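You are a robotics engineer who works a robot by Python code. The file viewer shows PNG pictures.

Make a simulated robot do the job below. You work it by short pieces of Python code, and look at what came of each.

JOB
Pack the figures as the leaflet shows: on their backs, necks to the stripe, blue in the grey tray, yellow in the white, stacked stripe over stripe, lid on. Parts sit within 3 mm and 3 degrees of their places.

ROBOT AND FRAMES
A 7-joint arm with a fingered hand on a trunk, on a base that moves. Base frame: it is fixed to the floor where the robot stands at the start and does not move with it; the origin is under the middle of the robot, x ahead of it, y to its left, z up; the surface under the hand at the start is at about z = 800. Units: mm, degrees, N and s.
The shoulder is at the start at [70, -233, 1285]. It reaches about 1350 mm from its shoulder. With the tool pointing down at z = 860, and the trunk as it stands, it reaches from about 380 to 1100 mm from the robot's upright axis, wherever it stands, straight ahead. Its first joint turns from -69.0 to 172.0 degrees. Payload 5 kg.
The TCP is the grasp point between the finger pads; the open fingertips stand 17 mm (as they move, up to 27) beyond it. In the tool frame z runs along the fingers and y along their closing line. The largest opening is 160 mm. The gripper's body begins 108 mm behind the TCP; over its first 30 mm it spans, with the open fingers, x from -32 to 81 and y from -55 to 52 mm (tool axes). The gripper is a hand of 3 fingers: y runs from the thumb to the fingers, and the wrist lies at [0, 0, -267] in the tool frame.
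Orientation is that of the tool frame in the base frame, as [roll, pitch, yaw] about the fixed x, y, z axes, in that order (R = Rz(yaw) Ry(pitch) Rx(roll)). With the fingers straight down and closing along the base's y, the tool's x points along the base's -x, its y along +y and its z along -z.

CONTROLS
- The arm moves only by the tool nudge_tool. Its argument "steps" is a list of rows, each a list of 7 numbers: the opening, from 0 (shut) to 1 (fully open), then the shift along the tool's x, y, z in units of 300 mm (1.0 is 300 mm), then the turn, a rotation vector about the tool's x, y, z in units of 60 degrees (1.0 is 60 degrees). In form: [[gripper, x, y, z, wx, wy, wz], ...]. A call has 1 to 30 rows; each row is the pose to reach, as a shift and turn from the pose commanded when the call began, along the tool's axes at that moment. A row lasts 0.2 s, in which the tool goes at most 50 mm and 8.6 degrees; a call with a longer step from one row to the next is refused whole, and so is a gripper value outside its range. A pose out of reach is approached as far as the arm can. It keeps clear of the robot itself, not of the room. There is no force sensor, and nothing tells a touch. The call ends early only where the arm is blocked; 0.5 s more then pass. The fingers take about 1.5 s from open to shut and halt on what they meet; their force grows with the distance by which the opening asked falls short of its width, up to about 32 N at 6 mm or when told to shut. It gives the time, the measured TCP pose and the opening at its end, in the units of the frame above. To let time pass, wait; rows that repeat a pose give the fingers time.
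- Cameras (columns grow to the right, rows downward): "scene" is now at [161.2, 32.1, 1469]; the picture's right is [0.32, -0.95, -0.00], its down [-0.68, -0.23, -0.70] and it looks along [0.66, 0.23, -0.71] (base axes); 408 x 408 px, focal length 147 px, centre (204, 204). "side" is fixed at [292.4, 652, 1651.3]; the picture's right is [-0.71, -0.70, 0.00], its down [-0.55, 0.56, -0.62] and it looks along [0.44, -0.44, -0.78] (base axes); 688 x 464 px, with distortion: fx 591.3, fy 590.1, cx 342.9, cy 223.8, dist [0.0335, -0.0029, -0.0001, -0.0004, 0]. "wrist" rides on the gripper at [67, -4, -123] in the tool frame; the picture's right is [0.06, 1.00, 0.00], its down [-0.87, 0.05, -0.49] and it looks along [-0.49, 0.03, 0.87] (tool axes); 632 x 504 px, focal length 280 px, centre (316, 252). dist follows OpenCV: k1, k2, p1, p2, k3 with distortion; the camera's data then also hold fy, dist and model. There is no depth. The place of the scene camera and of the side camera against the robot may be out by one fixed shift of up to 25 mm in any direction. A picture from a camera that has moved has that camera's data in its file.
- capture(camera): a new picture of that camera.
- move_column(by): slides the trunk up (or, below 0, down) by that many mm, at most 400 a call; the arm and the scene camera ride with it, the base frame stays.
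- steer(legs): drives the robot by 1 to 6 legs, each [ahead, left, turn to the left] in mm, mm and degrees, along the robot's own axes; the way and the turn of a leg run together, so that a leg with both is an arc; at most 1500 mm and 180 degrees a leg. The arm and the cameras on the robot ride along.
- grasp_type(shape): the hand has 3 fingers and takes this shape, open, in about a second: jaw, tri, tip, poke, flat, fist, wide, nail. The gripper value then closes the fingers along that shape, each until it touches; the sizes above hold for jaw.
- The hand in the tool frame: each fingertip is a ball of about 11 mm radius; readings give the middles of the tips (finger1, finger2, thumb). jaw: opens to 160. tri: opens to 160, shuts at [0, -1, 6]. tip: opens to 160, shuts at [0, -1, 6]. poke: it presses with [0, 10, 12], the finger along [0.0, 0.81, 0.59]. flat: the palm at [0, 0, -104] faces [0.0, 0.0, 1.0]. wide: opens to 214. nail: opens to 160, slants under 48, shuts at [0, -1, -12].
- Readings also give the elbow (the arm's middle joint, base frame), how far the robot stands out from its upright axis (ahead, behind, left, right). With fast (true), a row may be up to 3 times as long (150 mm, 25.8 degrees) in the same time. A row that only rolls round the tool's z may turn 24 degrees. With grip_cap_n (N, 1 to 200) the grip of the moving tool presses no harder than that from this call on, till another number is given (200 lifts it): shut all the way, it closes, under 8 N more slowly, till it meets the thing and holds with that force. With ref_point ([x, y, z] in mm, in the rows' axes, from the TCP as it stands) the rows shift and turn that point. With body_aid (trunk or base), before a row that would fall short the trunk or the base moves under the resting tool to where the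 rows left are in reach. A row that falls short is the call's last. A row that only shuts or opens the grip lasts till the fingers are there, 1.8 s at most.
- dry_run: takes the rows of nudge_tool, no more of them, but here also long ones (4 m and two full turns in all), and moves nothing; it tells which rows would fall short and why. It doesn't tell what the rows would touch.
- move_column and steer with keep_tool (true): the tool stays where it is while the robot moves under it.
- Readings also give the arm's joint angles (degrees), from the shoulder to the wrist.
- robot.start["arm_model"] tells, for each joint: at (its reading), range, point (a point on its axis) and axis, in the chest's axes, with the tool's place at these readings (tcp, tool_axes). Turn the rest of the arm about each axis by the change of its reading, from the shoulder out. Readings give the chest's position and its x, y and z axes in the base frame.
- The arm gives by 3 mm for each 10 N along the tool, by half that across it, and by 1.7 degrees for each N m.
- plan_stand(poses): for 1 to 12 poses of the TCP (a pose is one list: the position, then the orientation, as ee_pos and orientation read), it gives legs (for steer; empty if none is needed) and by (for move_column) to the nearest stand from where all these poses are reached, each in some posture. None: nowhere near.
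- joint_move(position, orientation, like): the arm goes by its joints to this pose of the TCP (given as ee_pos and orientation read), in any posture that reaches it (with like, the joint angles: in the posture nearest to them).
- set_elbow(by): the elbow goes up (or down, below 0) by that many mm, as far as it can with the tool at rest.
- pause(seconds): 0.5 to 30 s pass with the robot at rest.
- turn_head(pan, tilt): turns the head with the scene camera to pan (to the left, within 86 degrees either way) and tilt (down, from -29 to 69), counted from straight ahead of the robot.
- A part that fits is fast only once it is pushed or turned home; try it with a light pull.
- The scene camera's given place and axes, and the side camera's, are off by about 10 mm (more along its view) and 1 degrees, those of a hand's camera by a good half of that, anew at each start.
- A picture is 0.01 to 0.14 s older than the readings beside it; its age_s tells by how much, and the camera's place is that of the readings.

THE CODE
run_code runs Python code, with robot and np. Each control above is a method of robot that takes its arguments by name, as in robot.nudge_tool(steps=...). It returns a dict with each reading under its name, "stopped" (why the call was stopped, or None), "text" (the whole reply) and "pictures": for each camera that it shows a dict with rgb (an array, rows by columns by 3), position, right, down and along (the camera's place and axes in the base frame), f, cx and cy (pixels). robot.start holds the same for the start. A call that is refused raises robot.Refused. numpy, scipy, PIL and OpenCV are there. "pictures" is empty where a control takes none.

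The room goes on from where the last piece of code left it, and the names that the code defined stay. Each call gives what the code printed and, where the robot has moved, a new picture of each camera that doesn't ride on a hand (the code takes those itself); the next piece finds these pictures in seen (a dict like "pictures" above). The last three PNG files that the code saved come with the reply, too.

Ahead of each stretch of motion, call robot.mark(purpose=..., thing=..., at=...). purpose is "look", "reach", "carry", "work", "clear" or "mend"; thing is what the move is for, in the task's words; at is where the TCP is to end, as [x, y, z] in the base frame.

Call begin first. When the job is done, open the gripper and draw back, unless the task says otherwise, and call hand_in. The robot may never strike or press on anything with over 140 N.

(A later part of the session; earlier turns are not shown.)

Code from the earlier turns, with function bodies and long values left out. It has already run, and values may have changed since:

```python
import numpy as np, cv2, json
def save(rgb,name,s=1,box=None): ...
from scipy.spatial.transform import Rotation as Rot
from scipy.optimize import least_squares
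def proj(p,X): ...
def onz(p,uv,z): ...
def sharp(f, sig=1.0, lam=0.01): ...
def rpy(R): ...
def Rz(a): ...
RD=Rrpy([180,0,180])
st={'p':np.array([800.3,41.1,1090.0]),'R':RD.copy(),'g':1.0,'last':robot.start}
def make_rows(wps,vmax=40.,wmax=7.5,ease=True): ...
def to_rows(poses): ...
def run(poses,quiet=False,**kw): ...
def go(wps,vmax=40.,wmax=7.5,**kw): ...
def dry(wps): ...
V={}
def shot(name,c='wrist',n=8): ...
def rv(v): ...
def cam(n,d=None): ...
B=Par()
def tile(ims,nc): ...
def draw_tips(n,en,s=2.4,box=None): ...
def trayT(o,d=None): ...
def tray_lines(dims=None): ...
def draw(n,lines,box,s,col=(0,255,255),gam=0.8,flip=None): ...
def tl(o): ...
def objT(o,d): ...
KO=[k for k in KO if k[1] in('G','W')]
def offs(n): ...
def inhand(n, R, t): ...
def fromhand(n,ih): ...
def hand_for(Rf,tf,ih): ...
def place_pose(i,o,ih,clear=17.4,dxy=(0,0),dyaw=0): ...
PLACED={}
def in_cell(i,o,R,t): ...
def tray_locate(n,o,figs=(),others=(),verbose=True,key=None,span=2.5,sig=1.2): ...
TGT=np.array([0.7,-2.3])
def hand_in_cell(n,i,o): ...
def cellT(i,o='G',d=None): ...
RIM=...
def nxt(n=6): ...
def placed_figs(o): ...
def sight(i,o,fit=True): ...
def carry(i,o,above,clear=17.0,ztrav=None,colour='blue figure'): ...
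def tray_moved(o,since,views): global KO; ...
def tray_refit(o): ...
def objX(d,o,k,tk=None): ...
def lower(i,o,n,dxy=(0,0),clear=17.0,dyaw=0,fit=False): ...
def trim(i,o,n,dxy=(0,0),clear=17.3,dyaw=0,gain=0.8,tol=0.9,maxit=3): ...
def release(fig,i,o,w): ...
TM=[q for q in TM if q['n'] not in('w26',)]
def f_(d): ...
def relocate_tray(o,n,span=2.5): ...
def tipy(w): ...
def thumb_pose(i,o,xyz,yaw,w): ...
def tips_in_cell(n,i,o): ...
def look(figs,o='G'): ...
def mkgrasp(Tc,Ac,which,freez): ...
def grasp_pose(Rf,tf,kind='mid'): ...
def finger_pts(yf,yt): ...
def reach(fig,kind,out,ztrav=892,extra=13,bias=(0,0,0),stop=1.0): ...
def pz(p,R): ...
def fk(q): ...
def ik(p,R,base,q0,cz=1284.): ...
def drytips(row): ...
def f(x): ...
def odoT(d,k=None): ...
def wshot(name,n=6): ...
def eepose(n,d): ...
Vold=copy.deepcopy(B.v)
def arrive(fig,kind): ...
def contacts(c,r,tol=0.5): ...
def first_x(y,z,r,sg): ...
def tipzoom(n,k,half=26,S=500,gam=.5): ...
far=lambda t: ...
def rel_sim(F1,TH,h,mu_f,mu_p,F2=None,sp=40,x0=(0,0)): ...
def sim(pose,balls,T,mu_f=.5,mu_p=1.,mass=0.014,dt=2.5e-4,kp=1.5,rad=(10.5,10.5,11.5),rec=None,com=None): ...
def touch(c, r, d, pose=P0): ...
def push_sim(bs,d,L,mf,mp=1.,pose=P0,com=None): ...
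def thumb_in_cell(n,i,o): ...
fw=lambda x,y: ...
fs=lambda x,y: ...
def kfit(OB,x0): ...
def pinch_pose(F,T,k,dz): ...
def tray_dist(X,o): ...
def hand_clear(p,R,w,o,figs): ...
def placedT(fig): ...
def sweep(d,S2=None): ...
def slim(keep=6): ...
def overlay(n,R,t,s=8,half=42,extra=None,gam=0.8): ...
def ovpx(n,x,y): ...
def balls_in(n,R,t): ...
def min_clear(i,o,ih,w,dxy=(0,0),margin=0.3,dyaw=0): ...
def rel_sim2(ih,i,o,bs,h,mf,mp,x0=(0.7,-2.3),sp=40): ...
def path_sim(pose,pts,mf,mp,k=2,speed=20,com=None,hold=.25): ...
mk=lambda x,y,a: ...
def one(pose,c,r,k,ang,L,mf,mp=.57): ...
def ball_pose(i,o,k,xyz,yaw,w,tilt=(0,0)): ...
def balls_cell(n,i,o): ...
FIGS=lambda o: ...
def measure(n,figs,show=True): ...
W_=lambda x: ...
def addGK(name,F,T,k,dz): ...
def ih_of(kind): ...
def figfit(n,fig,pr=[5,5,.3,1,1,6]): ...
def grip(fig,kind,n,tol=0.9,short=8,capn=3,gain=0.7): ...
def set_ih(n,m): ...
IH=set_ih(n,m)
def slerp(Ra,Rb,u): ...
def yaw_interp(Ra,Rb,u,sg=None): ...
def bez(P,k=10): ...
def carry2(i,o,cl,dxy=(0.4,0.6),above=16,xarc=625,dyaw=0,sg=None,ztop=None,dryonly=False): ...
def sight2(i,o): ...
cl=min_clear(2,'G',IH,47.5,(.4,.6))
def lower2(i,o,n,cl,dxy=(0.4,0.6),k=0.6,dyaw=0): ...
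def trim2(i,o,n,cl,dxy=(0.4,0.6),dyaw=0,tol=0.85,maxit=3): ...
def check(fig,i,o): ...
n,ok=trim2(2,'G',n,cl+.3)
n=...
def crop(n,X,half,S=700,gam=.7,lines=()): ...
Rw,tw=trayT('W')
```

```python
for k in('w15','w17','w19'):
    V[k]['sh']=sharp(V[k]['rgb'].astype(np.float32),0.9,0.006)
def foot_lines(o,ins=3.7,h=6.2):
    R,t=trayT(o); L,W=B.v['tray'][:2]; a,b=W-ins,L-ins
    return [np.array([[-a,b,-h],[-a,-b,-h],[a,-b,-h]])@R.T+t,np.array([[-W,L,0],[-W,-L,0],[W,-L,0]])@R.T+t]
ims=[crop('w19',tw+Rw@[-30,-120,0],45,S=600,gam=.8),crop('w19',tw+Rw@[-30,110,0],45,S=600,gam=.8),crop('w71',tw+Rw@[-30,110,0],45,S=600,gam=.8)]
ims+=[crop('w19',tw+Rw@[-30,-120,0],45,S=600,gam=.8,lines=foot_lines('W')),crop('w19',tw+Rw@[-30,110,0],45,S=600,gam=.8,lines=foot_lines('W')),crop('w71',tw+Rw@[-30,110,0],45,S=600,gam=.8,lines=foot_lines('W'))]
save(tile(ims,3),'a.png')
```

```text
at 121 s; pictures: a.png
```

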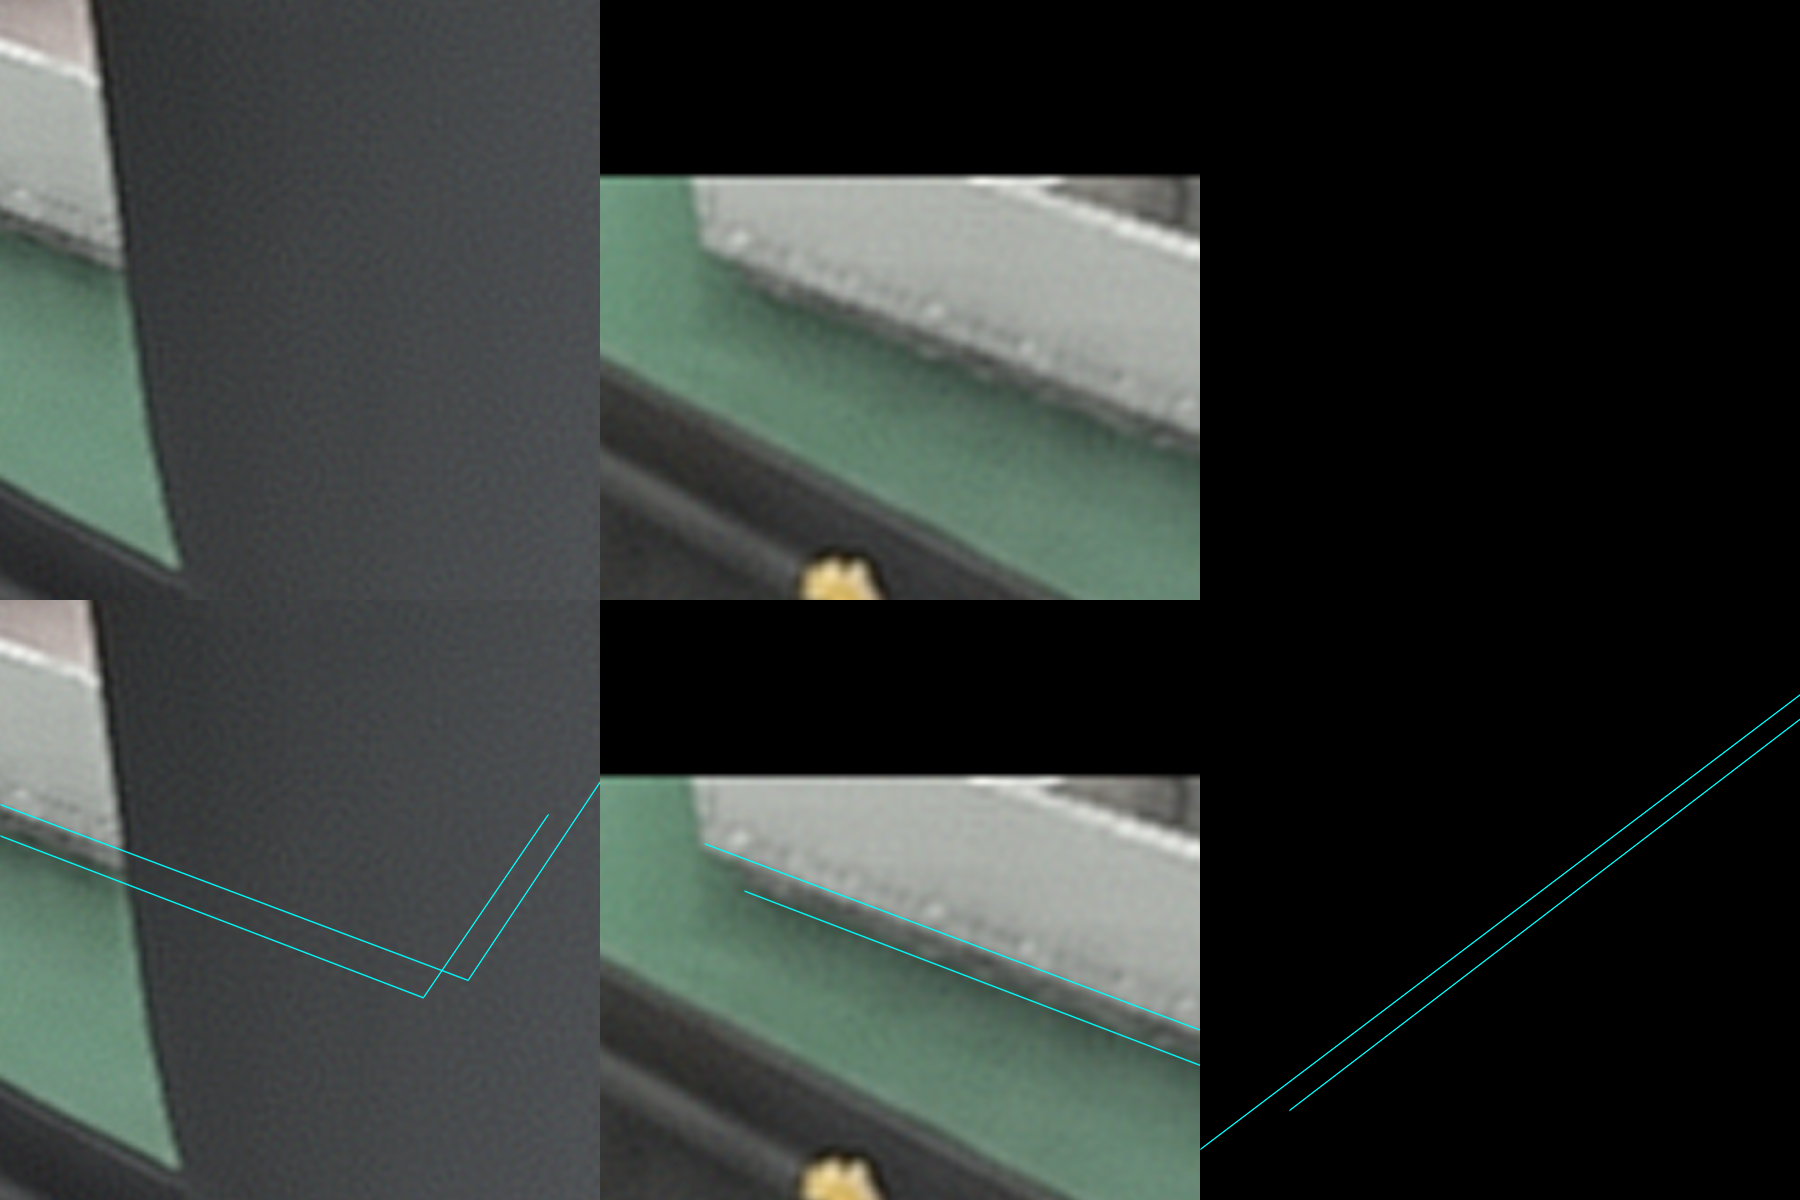

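```python
Rw,tw=trayT('W'); pgW=tw+[0,0,17.8]; RgW=Rw@Rz(90)@RD; p0=st['p'].copy(); R0=st['R'].copy()
robot.mark(purpose='clear',thing='blue figure',at=(p0+[0,0,45]).round(1).tolist())
wps=[(p0+[0,0,12],None,62/160,12),(p0+[0,6,48],None,66/160,30)]
wps+=[(q,slerp(R0,RgW,u),(66+28*u)/160,48) for q,u in bez([p0+[0,6,48],[700,330,915],[790,450,915],pgW+[-12,0,62]],14)]+[(pgW+[0,0,42],RgW,94/160,22)]
poses=make_rows(wps,45,8); print(len(poses),robot.dry_run(steps=to_rows(poses))['text'])
robot.mark(purpose='reach',thing='white tray',at=pgW.round(1).tolist())
run(poses)
n=nxt(8); B.pr['W']=(B.v['W'].copy(),np.array([3,3,.3,1.])); TM.append(tray_locate(n,'W')); tray_refit('W')
save(draw(n,tl('W'),(100,0,540,504),2.6,flip=False,gam=1),'a.png')
```

```text
17 every row is in reach
fingertips at the last pose, as now bent (base frame): [[942.0, 425.0, 859.0], [937.0, 455.0, 860.0], [1021.0, 450.0, 861.0]]
{'t': 124.5, 'ee_pos': [978.3, 445.2, 865.7], 'orientation': [179.6, 0.3, -82.5], 'width': 91.5, 'fingertips': [[14.9, 57.2, 5.2], [-15.0, 56.9, 5.3], [-0.1, -58.9, 4.0]], 'joint angles': [99.6, 0.4, -114.5, 73.6, -68.9, 16.2, -22.9], 'stopped': None}
err [-1.52 -0.2  -0.69] [0.25 0.44 0.07]
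w77 edges 40/302 cross 28 med 0.51 e_w77 [ 0.05 -0.01  0.06  0.   -0.   -0.  ] tcp [978.56 445.3  865.45]
W [980.58 445.67 806.61   7.63] [0.63 0.53 0.27 0.24]
at 124 s; pictures: scene, side, a.png
```

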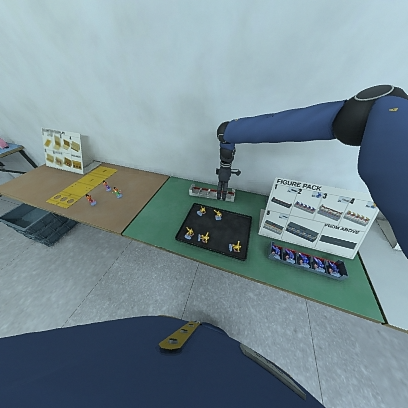

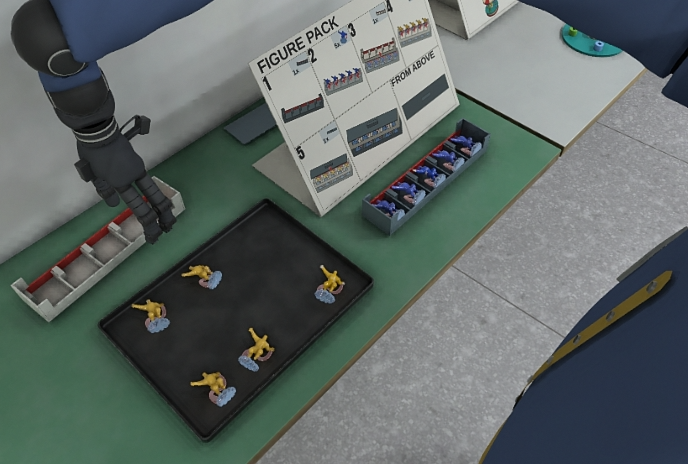

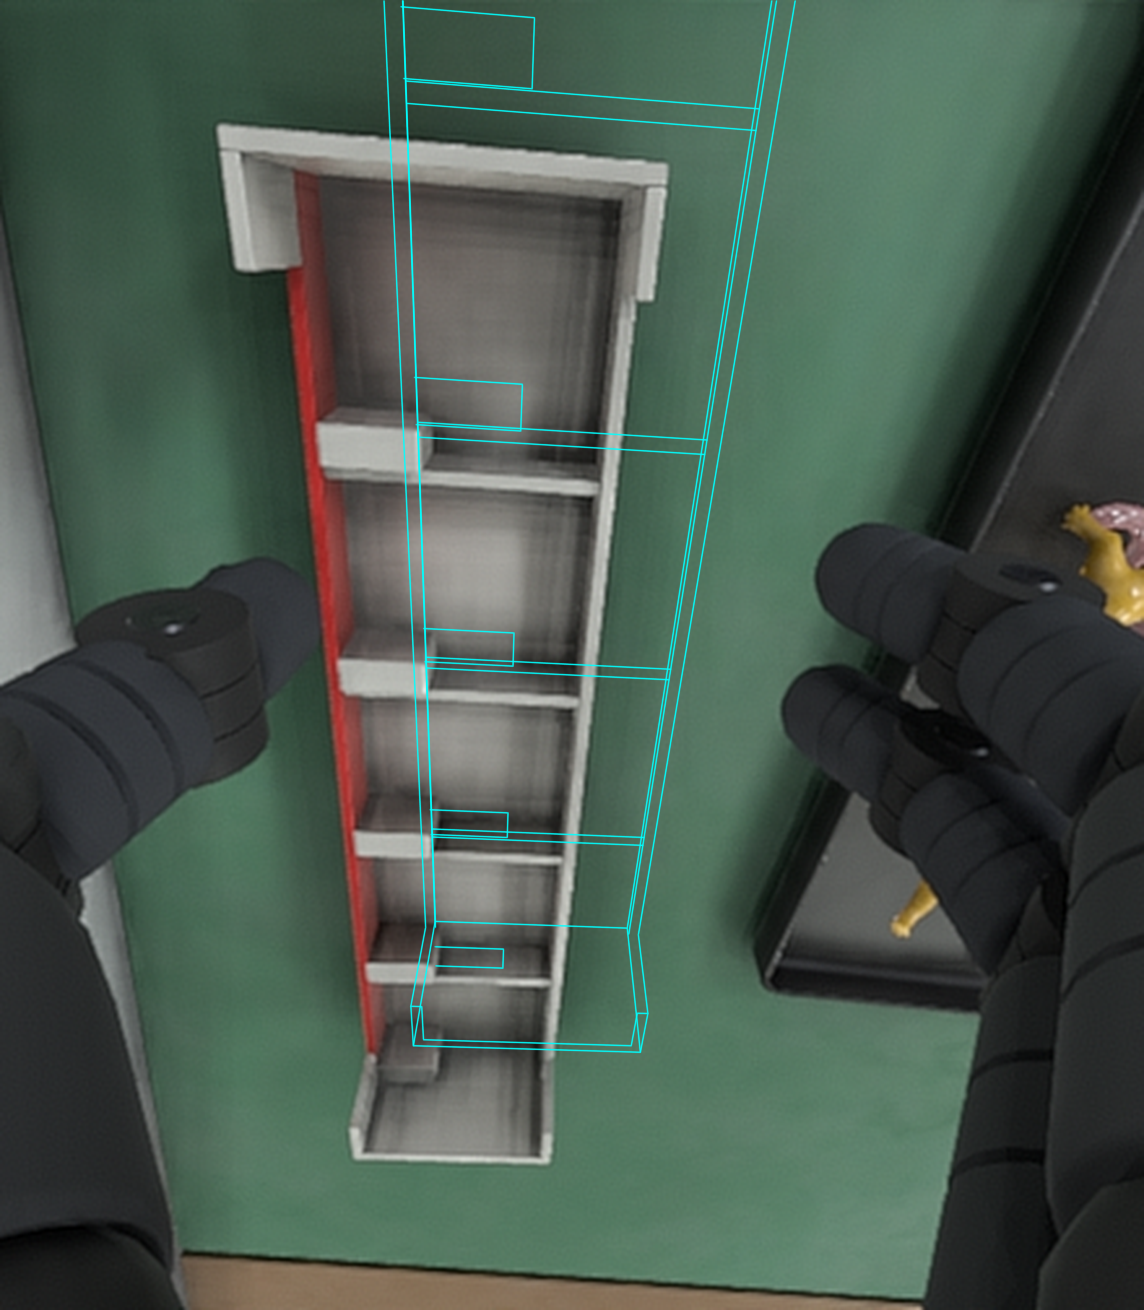

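```python
TM.pop(); B.add('W_0',Vold['W'].copy())
for q in TM:
    if q['obj']=='W': q['obj']='W_0'
KO[:]=[(v,{'W':'W_0'}.get(o,o),k,uv) for v,o,k,uv in KO]
B.v['e_'+n]=np.zeros(6); L_,W_d,H_=B.v['tray'][:3]
obs=[([W_d,-L_,H_],(217,125)),([-W_d,-L_,H_],(667,164)),([W_d,L_,H_],(356,1160)),([-W_d,L_,H_],(550,1163))]
def f(x): return np.concatenate([proj(cam(n),Rz(x[2])@np.array(X)+[x[0],x[1],806.4])[0]-(np.array(uv)/2.6+[100,0]) for X,uv in obs])
r=least_squares(f,[995,510,7]); print(r.x,r.fun)
B.v['W']=np.array([r.x[0],r.x[1],806.3,r.x[2]]); B.pr['W']=(B.v['W'].copy(),np.array([5,5,.25,2.]))
tray_locate(n,'W',key='W',sig=3); TM.append(tray_locate(n,'W')); tray_refit('W')
save(draw(n,tl('W'),(100,0,540,504),2.6,flip=False,gam=1),'a.png')
s=shot('s3','side',8); s['sh']=sharp(s['rgbf'],0.6,0.02)
im=draw('s3',tl('W')+tl('G'),(0,100,520,464),2.6,flip=False,gam=.9); save(im,'b.png')
print(np.array([q[0] for q in poses]).round(0).tolist())
```

```text
[993.05 516.83   7.21] [-2.2  -0.01  2.29  0.   -0.76  1.27  0.76  2.12]
w77 edges 363/364 cross 233 med 0.29 W [993.61 516.5  805.4    7.07] tcp [978.51 445.31 865.4 ]
w77 edges 362/364 cross 233 med 0.25 e_w77 [-0.   -0.08  0.4  -0.    0.01  0.  ] tcp [978.51 445.23 865.79]
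W [993.61 516.58 806.06   7.07] [0.52 0.5  0.23 0.1 ]
[[705.0, -11.0, 853.0], [705.0, -9.0, 873.0], [705.0, 6.0, 895.0], [705.0, 54.0, 898.0], [707.0, 101.0, 901.0], [711.0, 148.0, 903.0], [717.0, 195.0, 905.0], [726.0, 241.0, 907.0], [740.0, 286.0, 909.0], [758.0, 329.0, 909.0], [784.0, 369.0, 908.0], [817.0, 402.0, 906.0], [857.0, 426.0, 902.0], [902.0, 440.0, 896.0], [948.0, 445.0, 889.0], [974.0, 445.0, 876.0], [980.0, 445.0, 866.0]]
at 124 s; pictures: a.png, b.png
```

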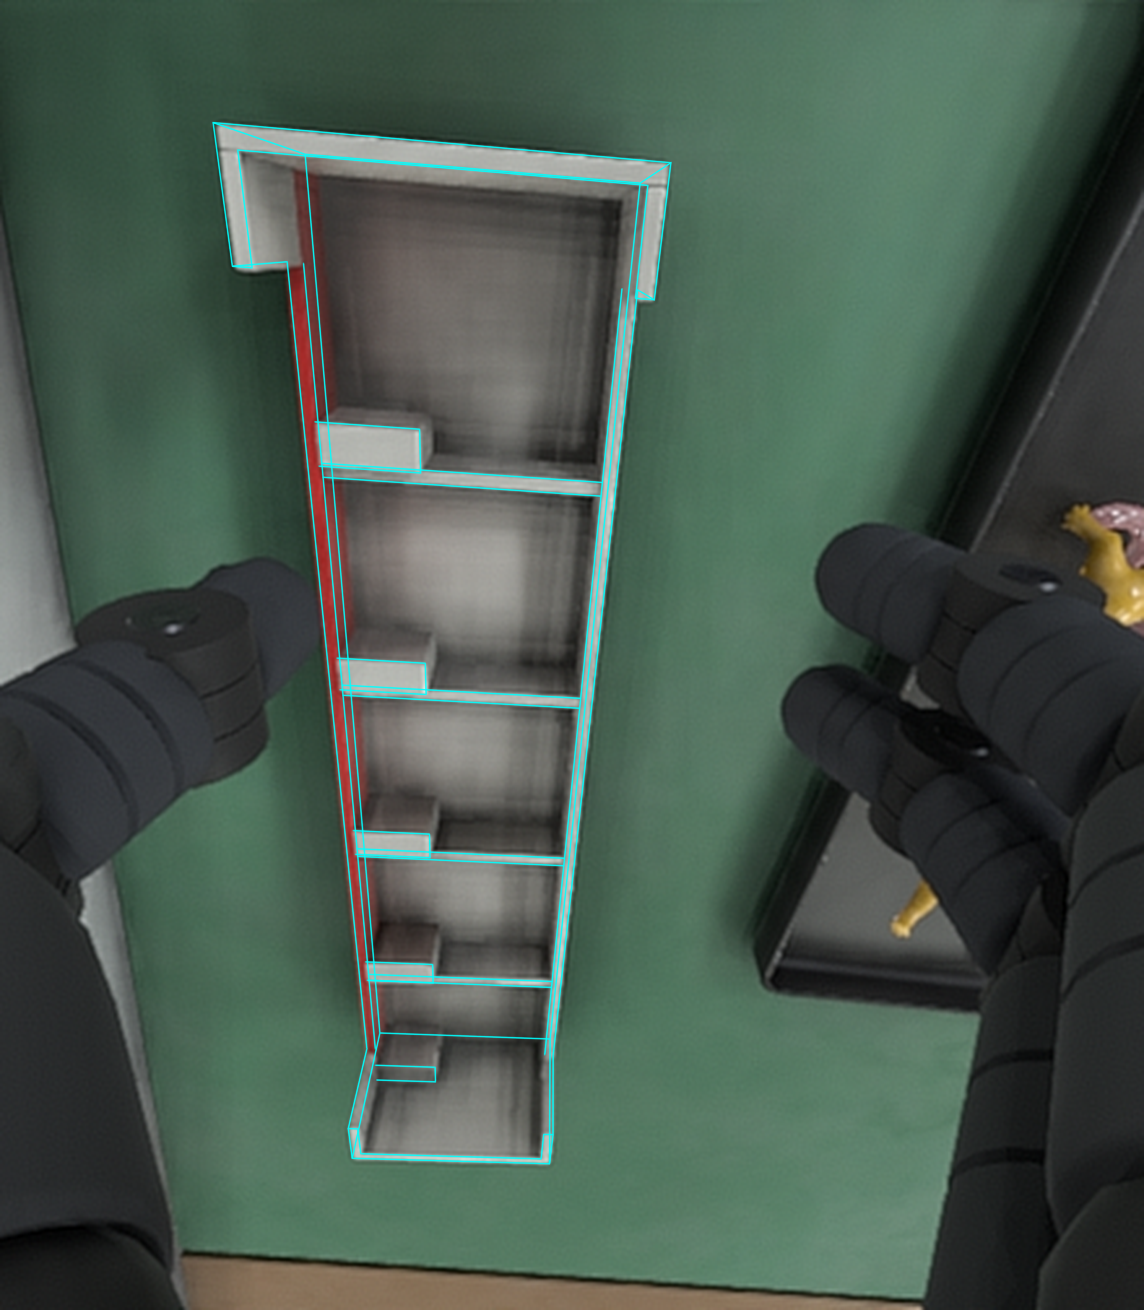

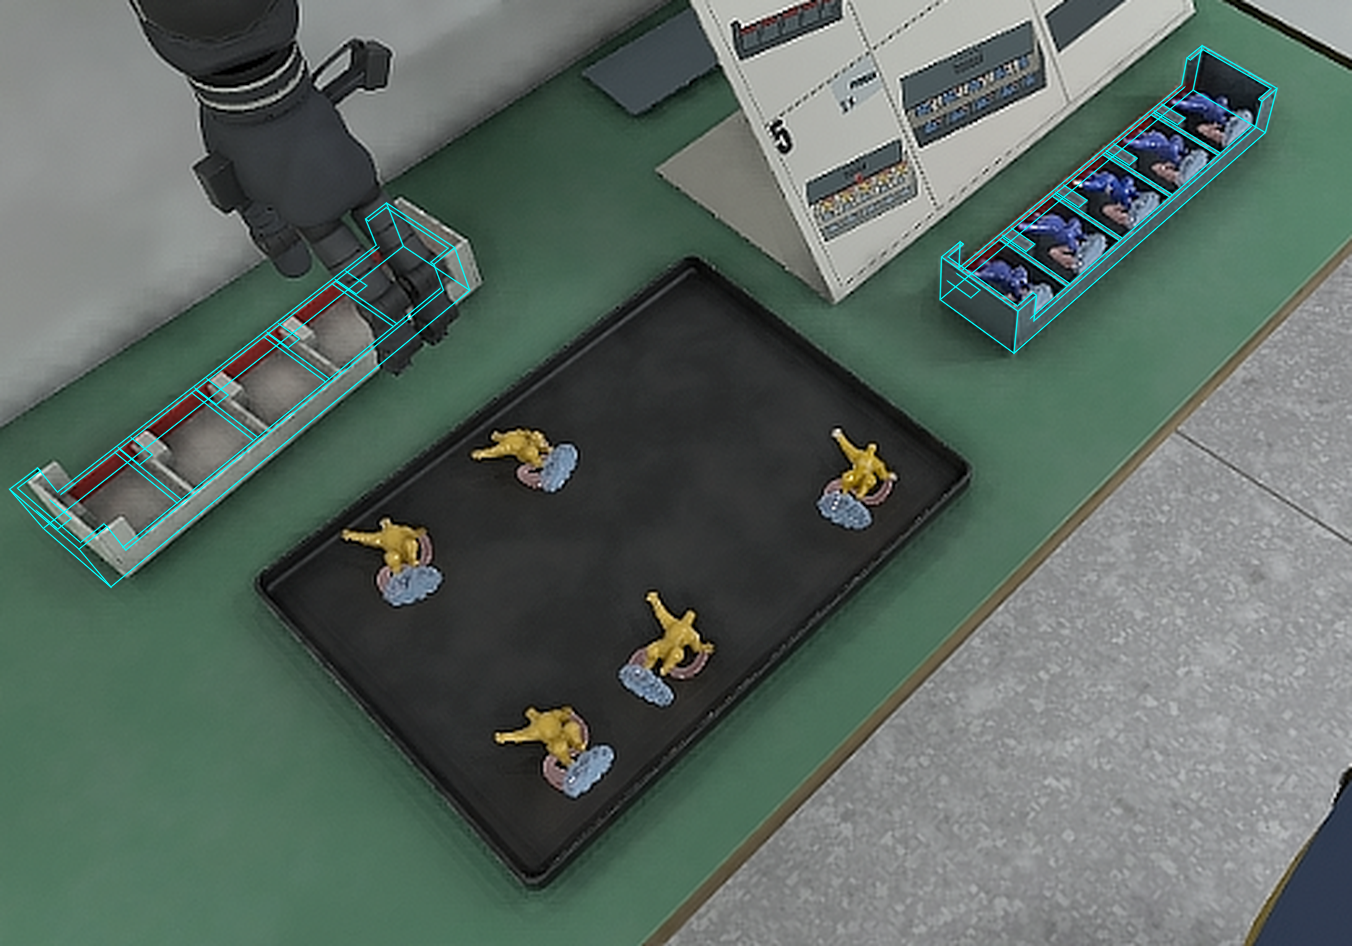

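```python
n2=nxt(8); print(np.abs(V[n2]['rgbf']-V[n]['rgbf']).mean(),V[n2]['position'],V[n]['position'])
a=draw_tips('s3',n,5,(60,130,220,260)); 
Rf,tf=objT('Y5',B.v); R4,t4=objT('Y4',B.v)
b=draw(n2,tl('W')+[np.array([[612,237,815],[887,237,815],[887,597,815],[612,597,815.]])],(0,0,632,504),1.6,flip=False,gam=.8)
save(a,'a.png'); save(b,'b.png'); print(RIM)
```

```text
2.175545 [993.2 379.3 987.7] [993.2 379.3 987.7]
[[[612.  238.  800. ]
  [619.  595.  816.5]]

 [[879.  238.  800. ]
  [887.  595.  816.5]]

 [[612.  236.  800. ]
  [887.  244.  816.5]]

 [[612.  589.  800. ]
  [887.  597.  816.5]]]
at 124 s; pictures: a.png, b.png
```

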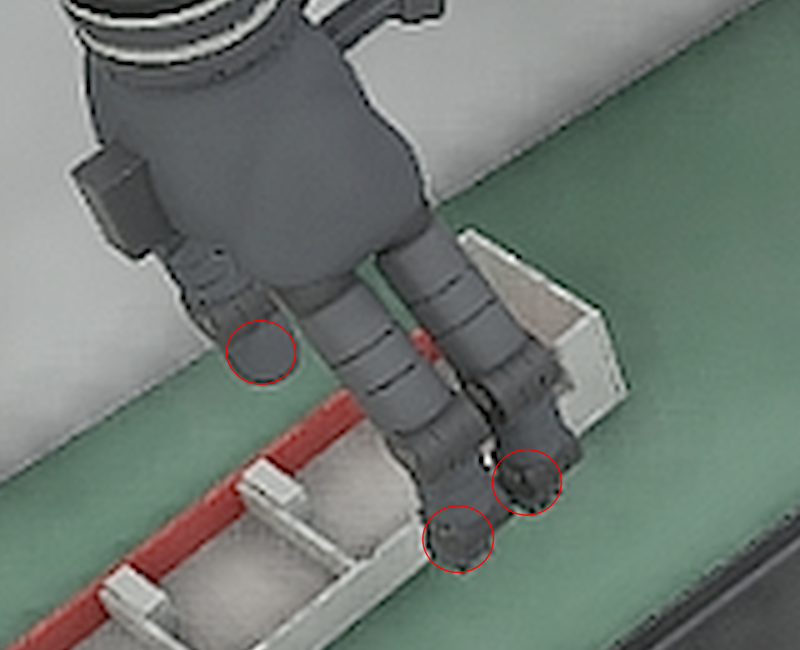

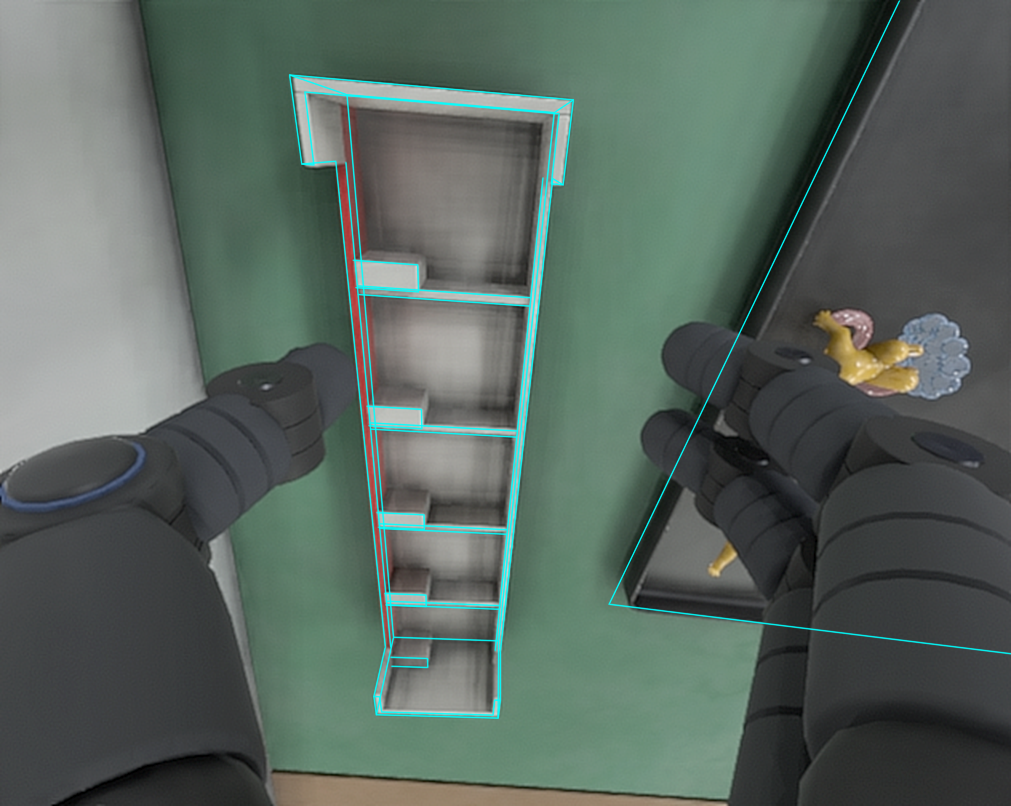

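```python
print(V['s3']['age_s'],V[n2]['age_s'])
r=robot.pause(seconds=0.5); st['last']=r; print(r['t'],r['ee_pos'])
n=nxt(8); s=shot('s4','side',8); s['sh']=sharp(s['rgbf'],0.6,0.02)
save(draw(n,tl('W'),(0,0,632,504),1.6,flip=False,gam=.8),'a.png'); save(draw('s4',tl('W'),(0,130,260,340),4,flip=False,gam=.9),'b.png')
```

```text
0.113 0.042
125.0 [978.3, 444.9, 865.7]
at 125 s; pictures: scene, side, a.png, b.png
```

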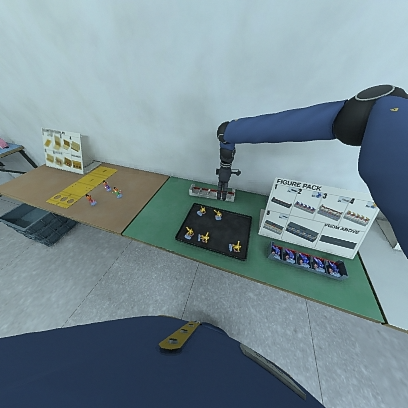

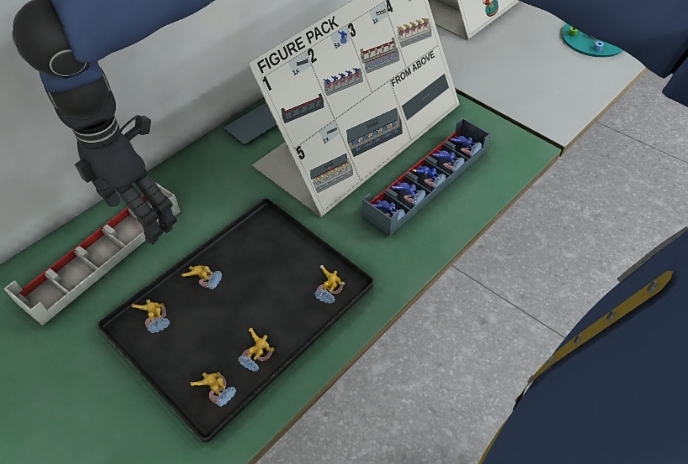

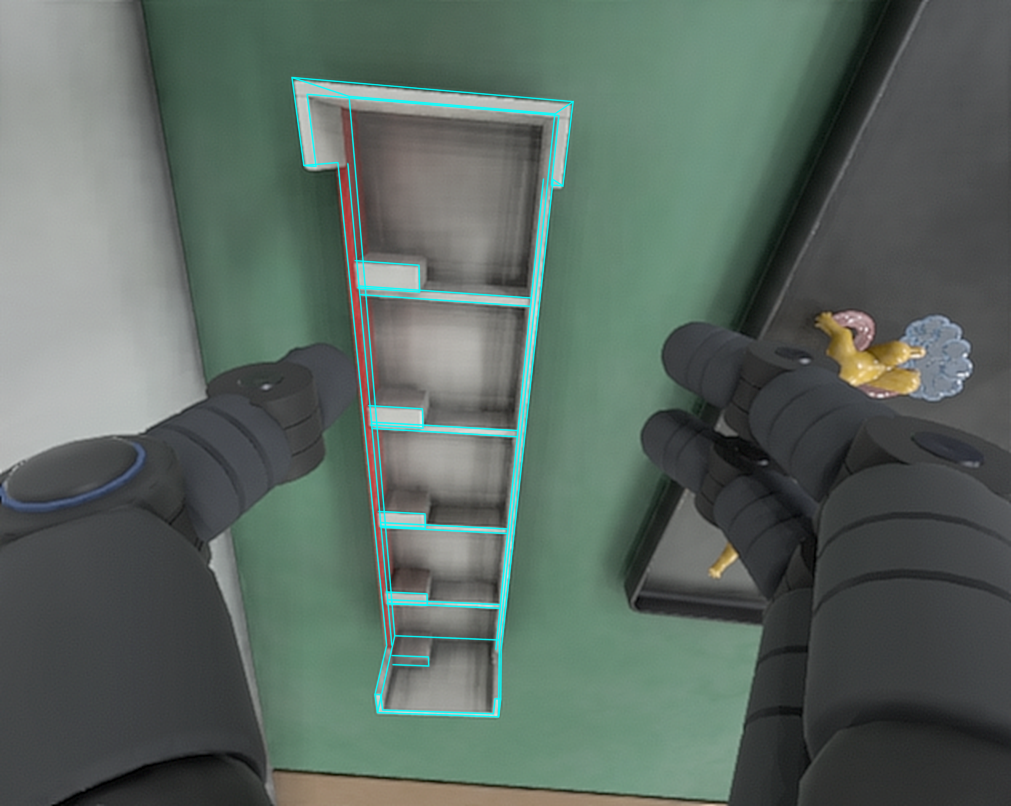

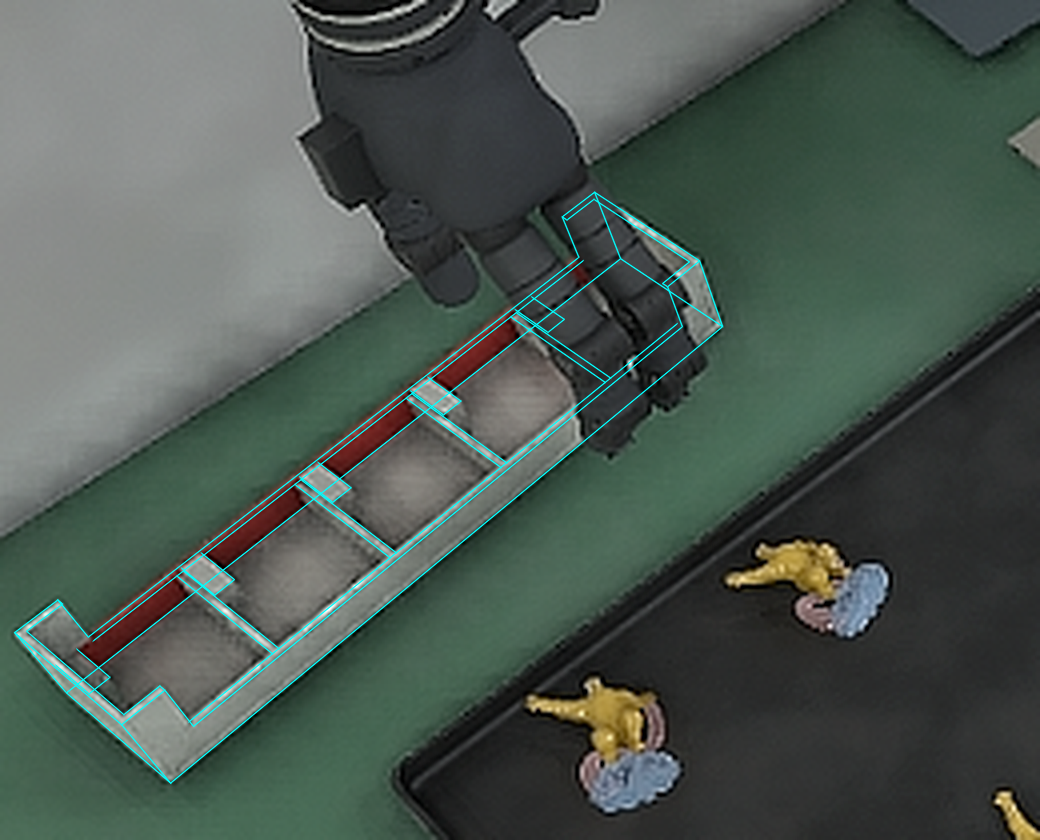

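```python
TM.append(tray_locate(n,'W')); tray_refit('W')
print(onz(cam(n),np.array([[141,0],[183,340],[272,772]])/1.6,800))
Rw,tw=trayT('W'); pgW=np.r_[tw[:2],824.2]; RgW=Rw@Rz(90)@RD; dp,dR=offs(n); pc=pgW+dp*[.6,0,.7]; Rc=dR@RgW
robot.mark(purpose='reach',thing='white tray',at=pgW.round(1).tolist())
wps=[(pc+[-1,-14,38],Rc,90/160,30),(pc+[0,0,26],Rc,89/160,20),(pc+[0,0,8],Rc,88/160,14),(pc,Rc,86/160,8)]; dry(wps); go(wps)
n=nxt(8); TM.append(tray_locate(n,'W')); print(in_cell(2,'W',eepose(n,B.v)[1]@RD.T,eepose(n,B.v)[0]),balls_cell(n,2,'W'))
save(draw(n,tl('W'),(0,0,632,504),1.8,flip=False,gam=.8),'a.png')
```

```text
w79 edges 363/364 cross 234 med 0.25 e_w79 [-0.19 -0.45  0.17 -0.02  0.02  0.02] tcp [978.4  444.54 866.37]
W [993.73 516.81 806.03   7.05] [0.37 0.36 0.21 0.07]
[[1112.01  362.56  800.  ]
 [1116.85  479.44  800.  ]
 [1103.16  896.22  800.  ]]
every row is in reach
fingertips at the last pose, as now bent (base frame): [[940.0, 495.0, 818.0], [936.0, 524.0, 818.0], [1053.0, 524.0, 819.0]]
{'t': 126.6, 'ee_pos': [995.6, 516.9, 824.9], 'orientation': [179.8, -0.2, -82.9], 'width': 86.4, 'fingertips': [[15.1, 54.3, 6.4], [-14.7, 53.8, 5.8], [0.5, -55.3, 5.0]], 'joint angles': [95.5, -8.6, -116.3, 60.6, -68.7, 17.6, -25.2], 'stopped': None}
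err [1.07 0.09 0.67] [0.07 0.34 0.15]
w80 edges 298/298 cross 188 med 0.27 e_w80 [-0.11 -0.48  0.54 -0.02  0.01 -0.05] tcp [995.4  516.55 825.09]
(array([ 1.63, -0.46,  0.81]), array([ 0.2 ,  0.2 , 90.02])) [[-52.2 -15.5  -5.2]
 [-52.2  14.5  -5.3]
 [ 56.3  -0.5  -4. ]]
at 127 s; pictures: scene, side, a.png
```

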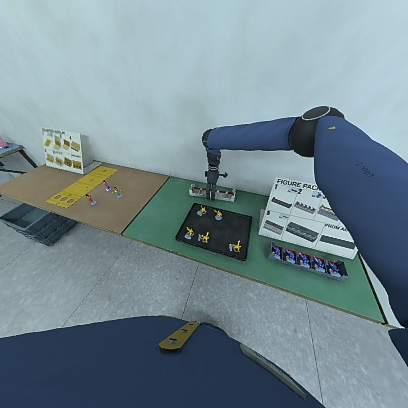

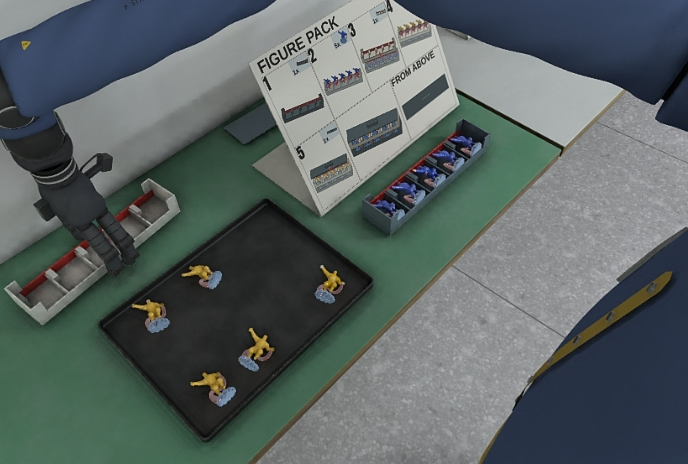

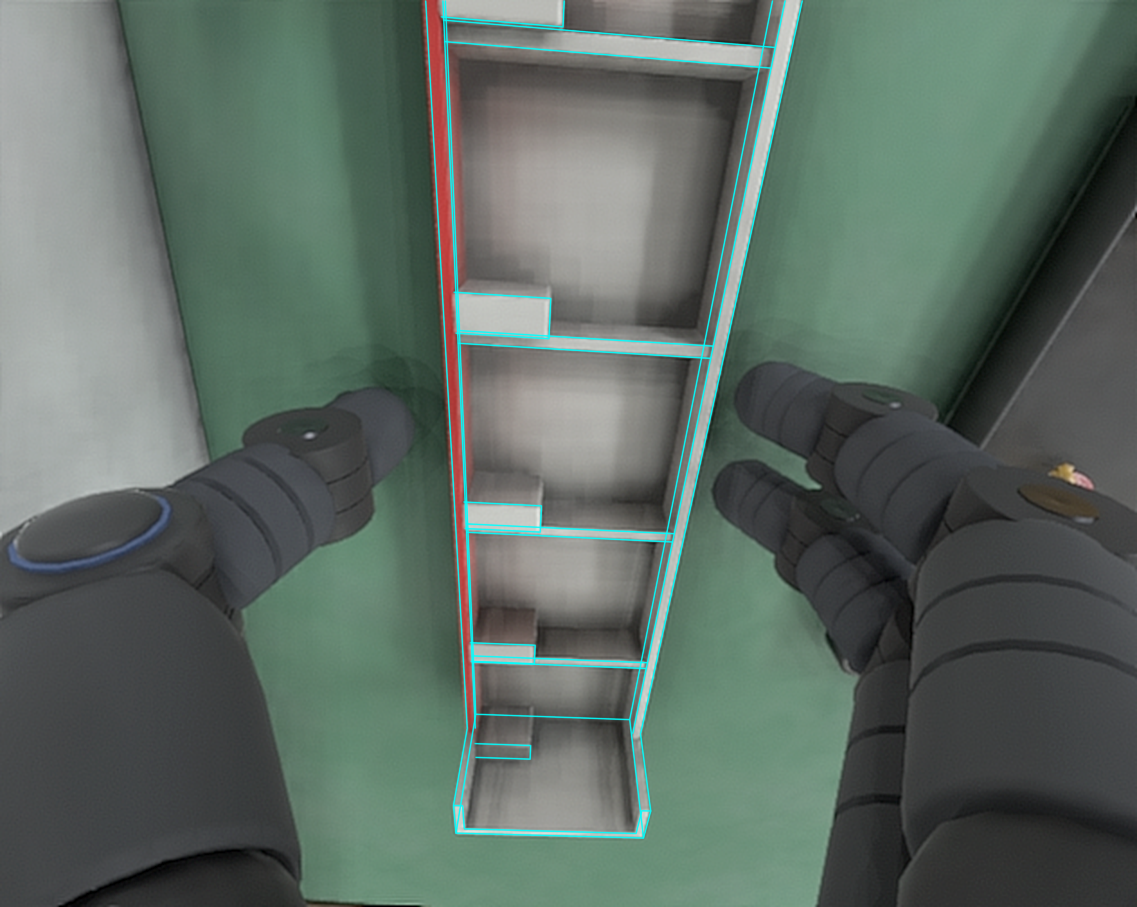

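```python
p1=st['p']+[-1.2,0,-1.1]
run([(p1,st['R'].copy(),78/160),(p1,st['R'].copy(),58/160)],grip_cap_n=12)
def held_tray(n,R,t,key='Wh',prior=[3,3,3,1,1,1]):
    B.add(key,np.r_[t,rpy(R)],np.array(prior,float)); tray_locate(n,key,key=key,sig=2.); m=tray_locate(n,key,key=key,span=1.,sig=1.); R,t=objT(key,B.v); ih=inhand(n,R,t); print('in hand',ih[1],rpy(RD@ih[0])); return ih
n=nxt(8); IHW=held_tray(n,*trayT('W'),prior=[3,3,.5,1,.3,1]); print(balls_in(n,*objT('Wh',B.v)))
Rh_,th_=objT('Wh',B.v); save(draw(n,[l@Rh_.T+th_ for l in tray_lines()],(0,0,632,504),1.8,flip=False,gam=.8),'a.png')
```

```text
{'t': 127.8, 'ee_pos': [993.7, 517.9, 823.9], 'orientation': [179.8, -0.1, -82.9], 'width': 63.3, 'fingertips': [[15.7, 42.7, 6.3], [-14.7, 42.2, 6.3], [-0.3, -42.9, 4.5]], 'joint angles': [96.4, -8.7, -117.3, 61.3, -67.7, 18.7, -24.2], 'stopped': None}
err [0.37 1.09 0.77] [0.17 0.35 0.15]
w81 edges 279/280 cross 188 med 0.27 Wh [993.47 517.92 806.32   0.12  -0.12   7.15] tcp [994.03 517.59 824.26]
w81 edges 282/282 cross 188 med 0.27 Wh [993.46 517.92 806.32   0.12  -0.12   7.16] tcp [994.03 517.59 824.26]
in hand [-0.43  0.47 17.95] [  0.2   -0.3  -89.98]
[[-41.7, -15.4, 12.0], [-41.7, 14.6, 11.9], [43.7, -0.4, 13.1]]
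at 128 s; pictures: scene, side, a.png
```

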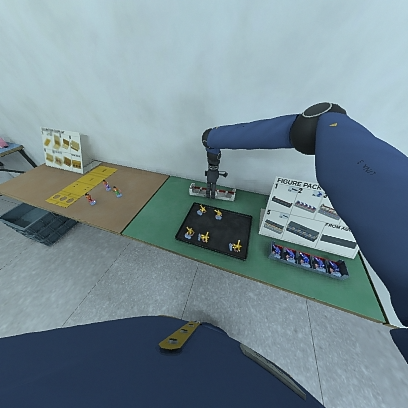

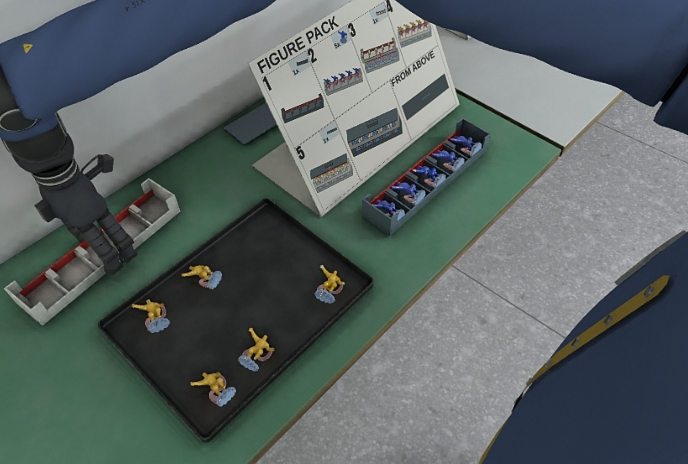

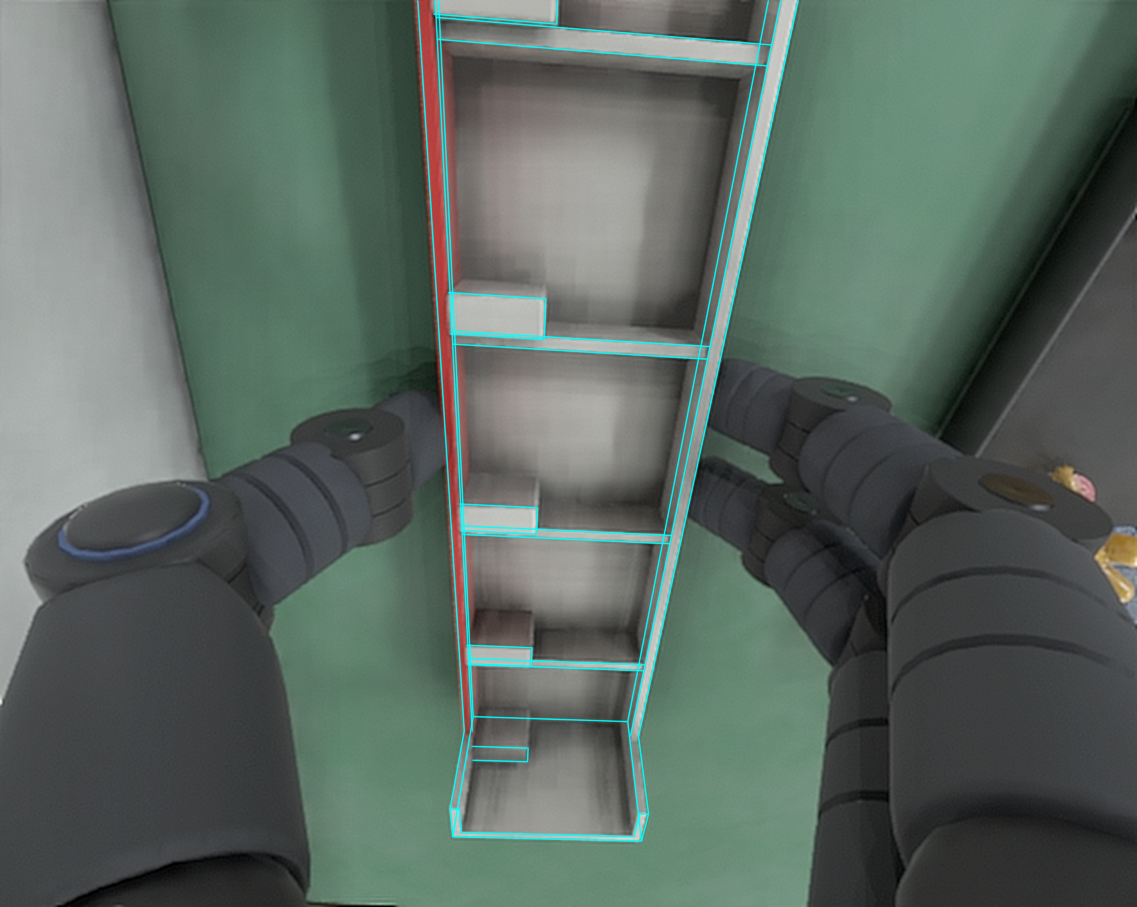

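```python
Rg_,tg_=trayT('G'); seatW=(Rg_,tg_+[0,0,B.v['tray'][2]]); ph,Rh=hand_for(*seatW,IHW); print(ph,rpy(Rh@RD.T)); p0=st['p'].copy(); R0=st['R'].copy()
a=p0+[-3,0,45]; e=ph+[0,6,30]
wps=[(p0+[0,0,10],None,None,8),(a,None,None,24)]+[(q,slerp(R0,Rh,min(1,u*1.5)),None,40) for q,u in bez([a,[900,510,915],[690,540,905],[690,300,902],e],16)]+[(ph+[0,0,18],Rh,None,14)]
poses=make_rows(wps); print(len(poses))
def leaf_gap(X): # distance in front of / beside the leaflet
    return np.maximum((787+(X[:,2]-806)*.577-X[:,0])*.866,X[:,1]-200).min()
cs=np.array([[x,y,z] for x in(-34,34) for y in np.linspace(-146,146,9) for z in(-6,46)])
print([(int(q[0]),int(q[1]),int(q[2]),int(leaf_gap((cs@IHW[0].T+IHW[1])@R.T+q))) for q,R,g in poses])
dr=robot.dry_run(steps=to_rows(poses))['text']; print(dr); assert dr.startswith('every row')
assert min(leaf_gap((cs@IHW[0].T+IHW[1])@R.T+q) for q,R,g in poses)>40
robot.mark(purpose='carry',thing='white tray',at=ph.round(1).tolist())
run(poses)
n=nxt(8); IHW=held_tray(n,*fromhand(n,IHW),prior=[2,2,1,1,1,1])
Rh_,th_=objT('Wh',B.v); print('vs seat',Rg_.T@(th_-seatW[1]),rpy(Rg_.T@Rh_))
save(draw(n,[l@Rh_.T+th_ for l in tray_lines()]+tl('G'),(0,0,632,504),1.8,flip=False,gam=.8),'a.png')
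s=shot('s5','side',12); s['sh']=sharp(s['rgbf'],0.6,0.02); save(draw('s5',tl('G')+[l@Rh_.T+th_ for l in tray_lines()],(340,80,510,250),6,flip=False,gam=.8),'b.png')
```

```text
[701.2   -3.39 870.02] [ 0.3   0.2  90.43]
23
[(993, 516, 826, 168), (992, 516, 837, 168), (990, 516, 860, 168), (965, 515, 878, 167), (928, 513, 888, 165), (890, 509, 894, 161), (853, 500, 899, 152), (818, 485, 902, 138), (786, 463, 903, 116), (760, 435, 904, 88), (740, 402, 904, 57), (725, 366, 903, 58), (715, 329, 903, 68), (708, 291, 902, 74), (703, 253, 902, 78), (700, 215, 901, 81), (698, 176, 901, 82), (698, 137, 901, 82), (698, 99, 900, 82), (699, 60, 900, 81), (700, 22, 900, 79), (701, 0, 894, 76), (701, -3, 888, 73)]
every row is in reach
fingertips at the last pose, as now bent (base frame): [[658.0, -19.0, 881.0], [658.0, 11.0, 881.0], [744.0, -4.0, 882.0]]
{'t': 132.9, 'ee_pos': [701.5, -2.7, 887.2], 'orientation': [179.7, 0.1, -89.4], 'width': 62.4, 'fingertips': [[15.7, 42.7, 6.3], [-14.8, 41.6, 6.8], [-0.3, -42.9, 4.5]], 'joint angles': [109.9, 53.7, -121.6, 131.4, -71.1, -1.1, -15.7], 'stopped': None}
err [ 0.3   0.69 -0.82] [ 0.3  -0.    0.17]
w82 edges 282/282 cross 188 med 0.28 Wh [700.35  -2.4  868.38  -0.19  -0.46   0.54] tcp [700.6   -2.7  886.74]
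w82 edges 282/282 cross 188 med 0.28 Wh [700.36  -2.39 868.38  -0.19  -0.46   0.55] tcp [700.6   -2.7  886.74]
in hand [-0.27  0.13 18.35] [ -0.32  -0.79 -90.04]
vs seat [-0.27  0.64 16.31] [-0.19 -0.46  0.09]
at 133 s; pictures: scene, side, a.png, b.png
```

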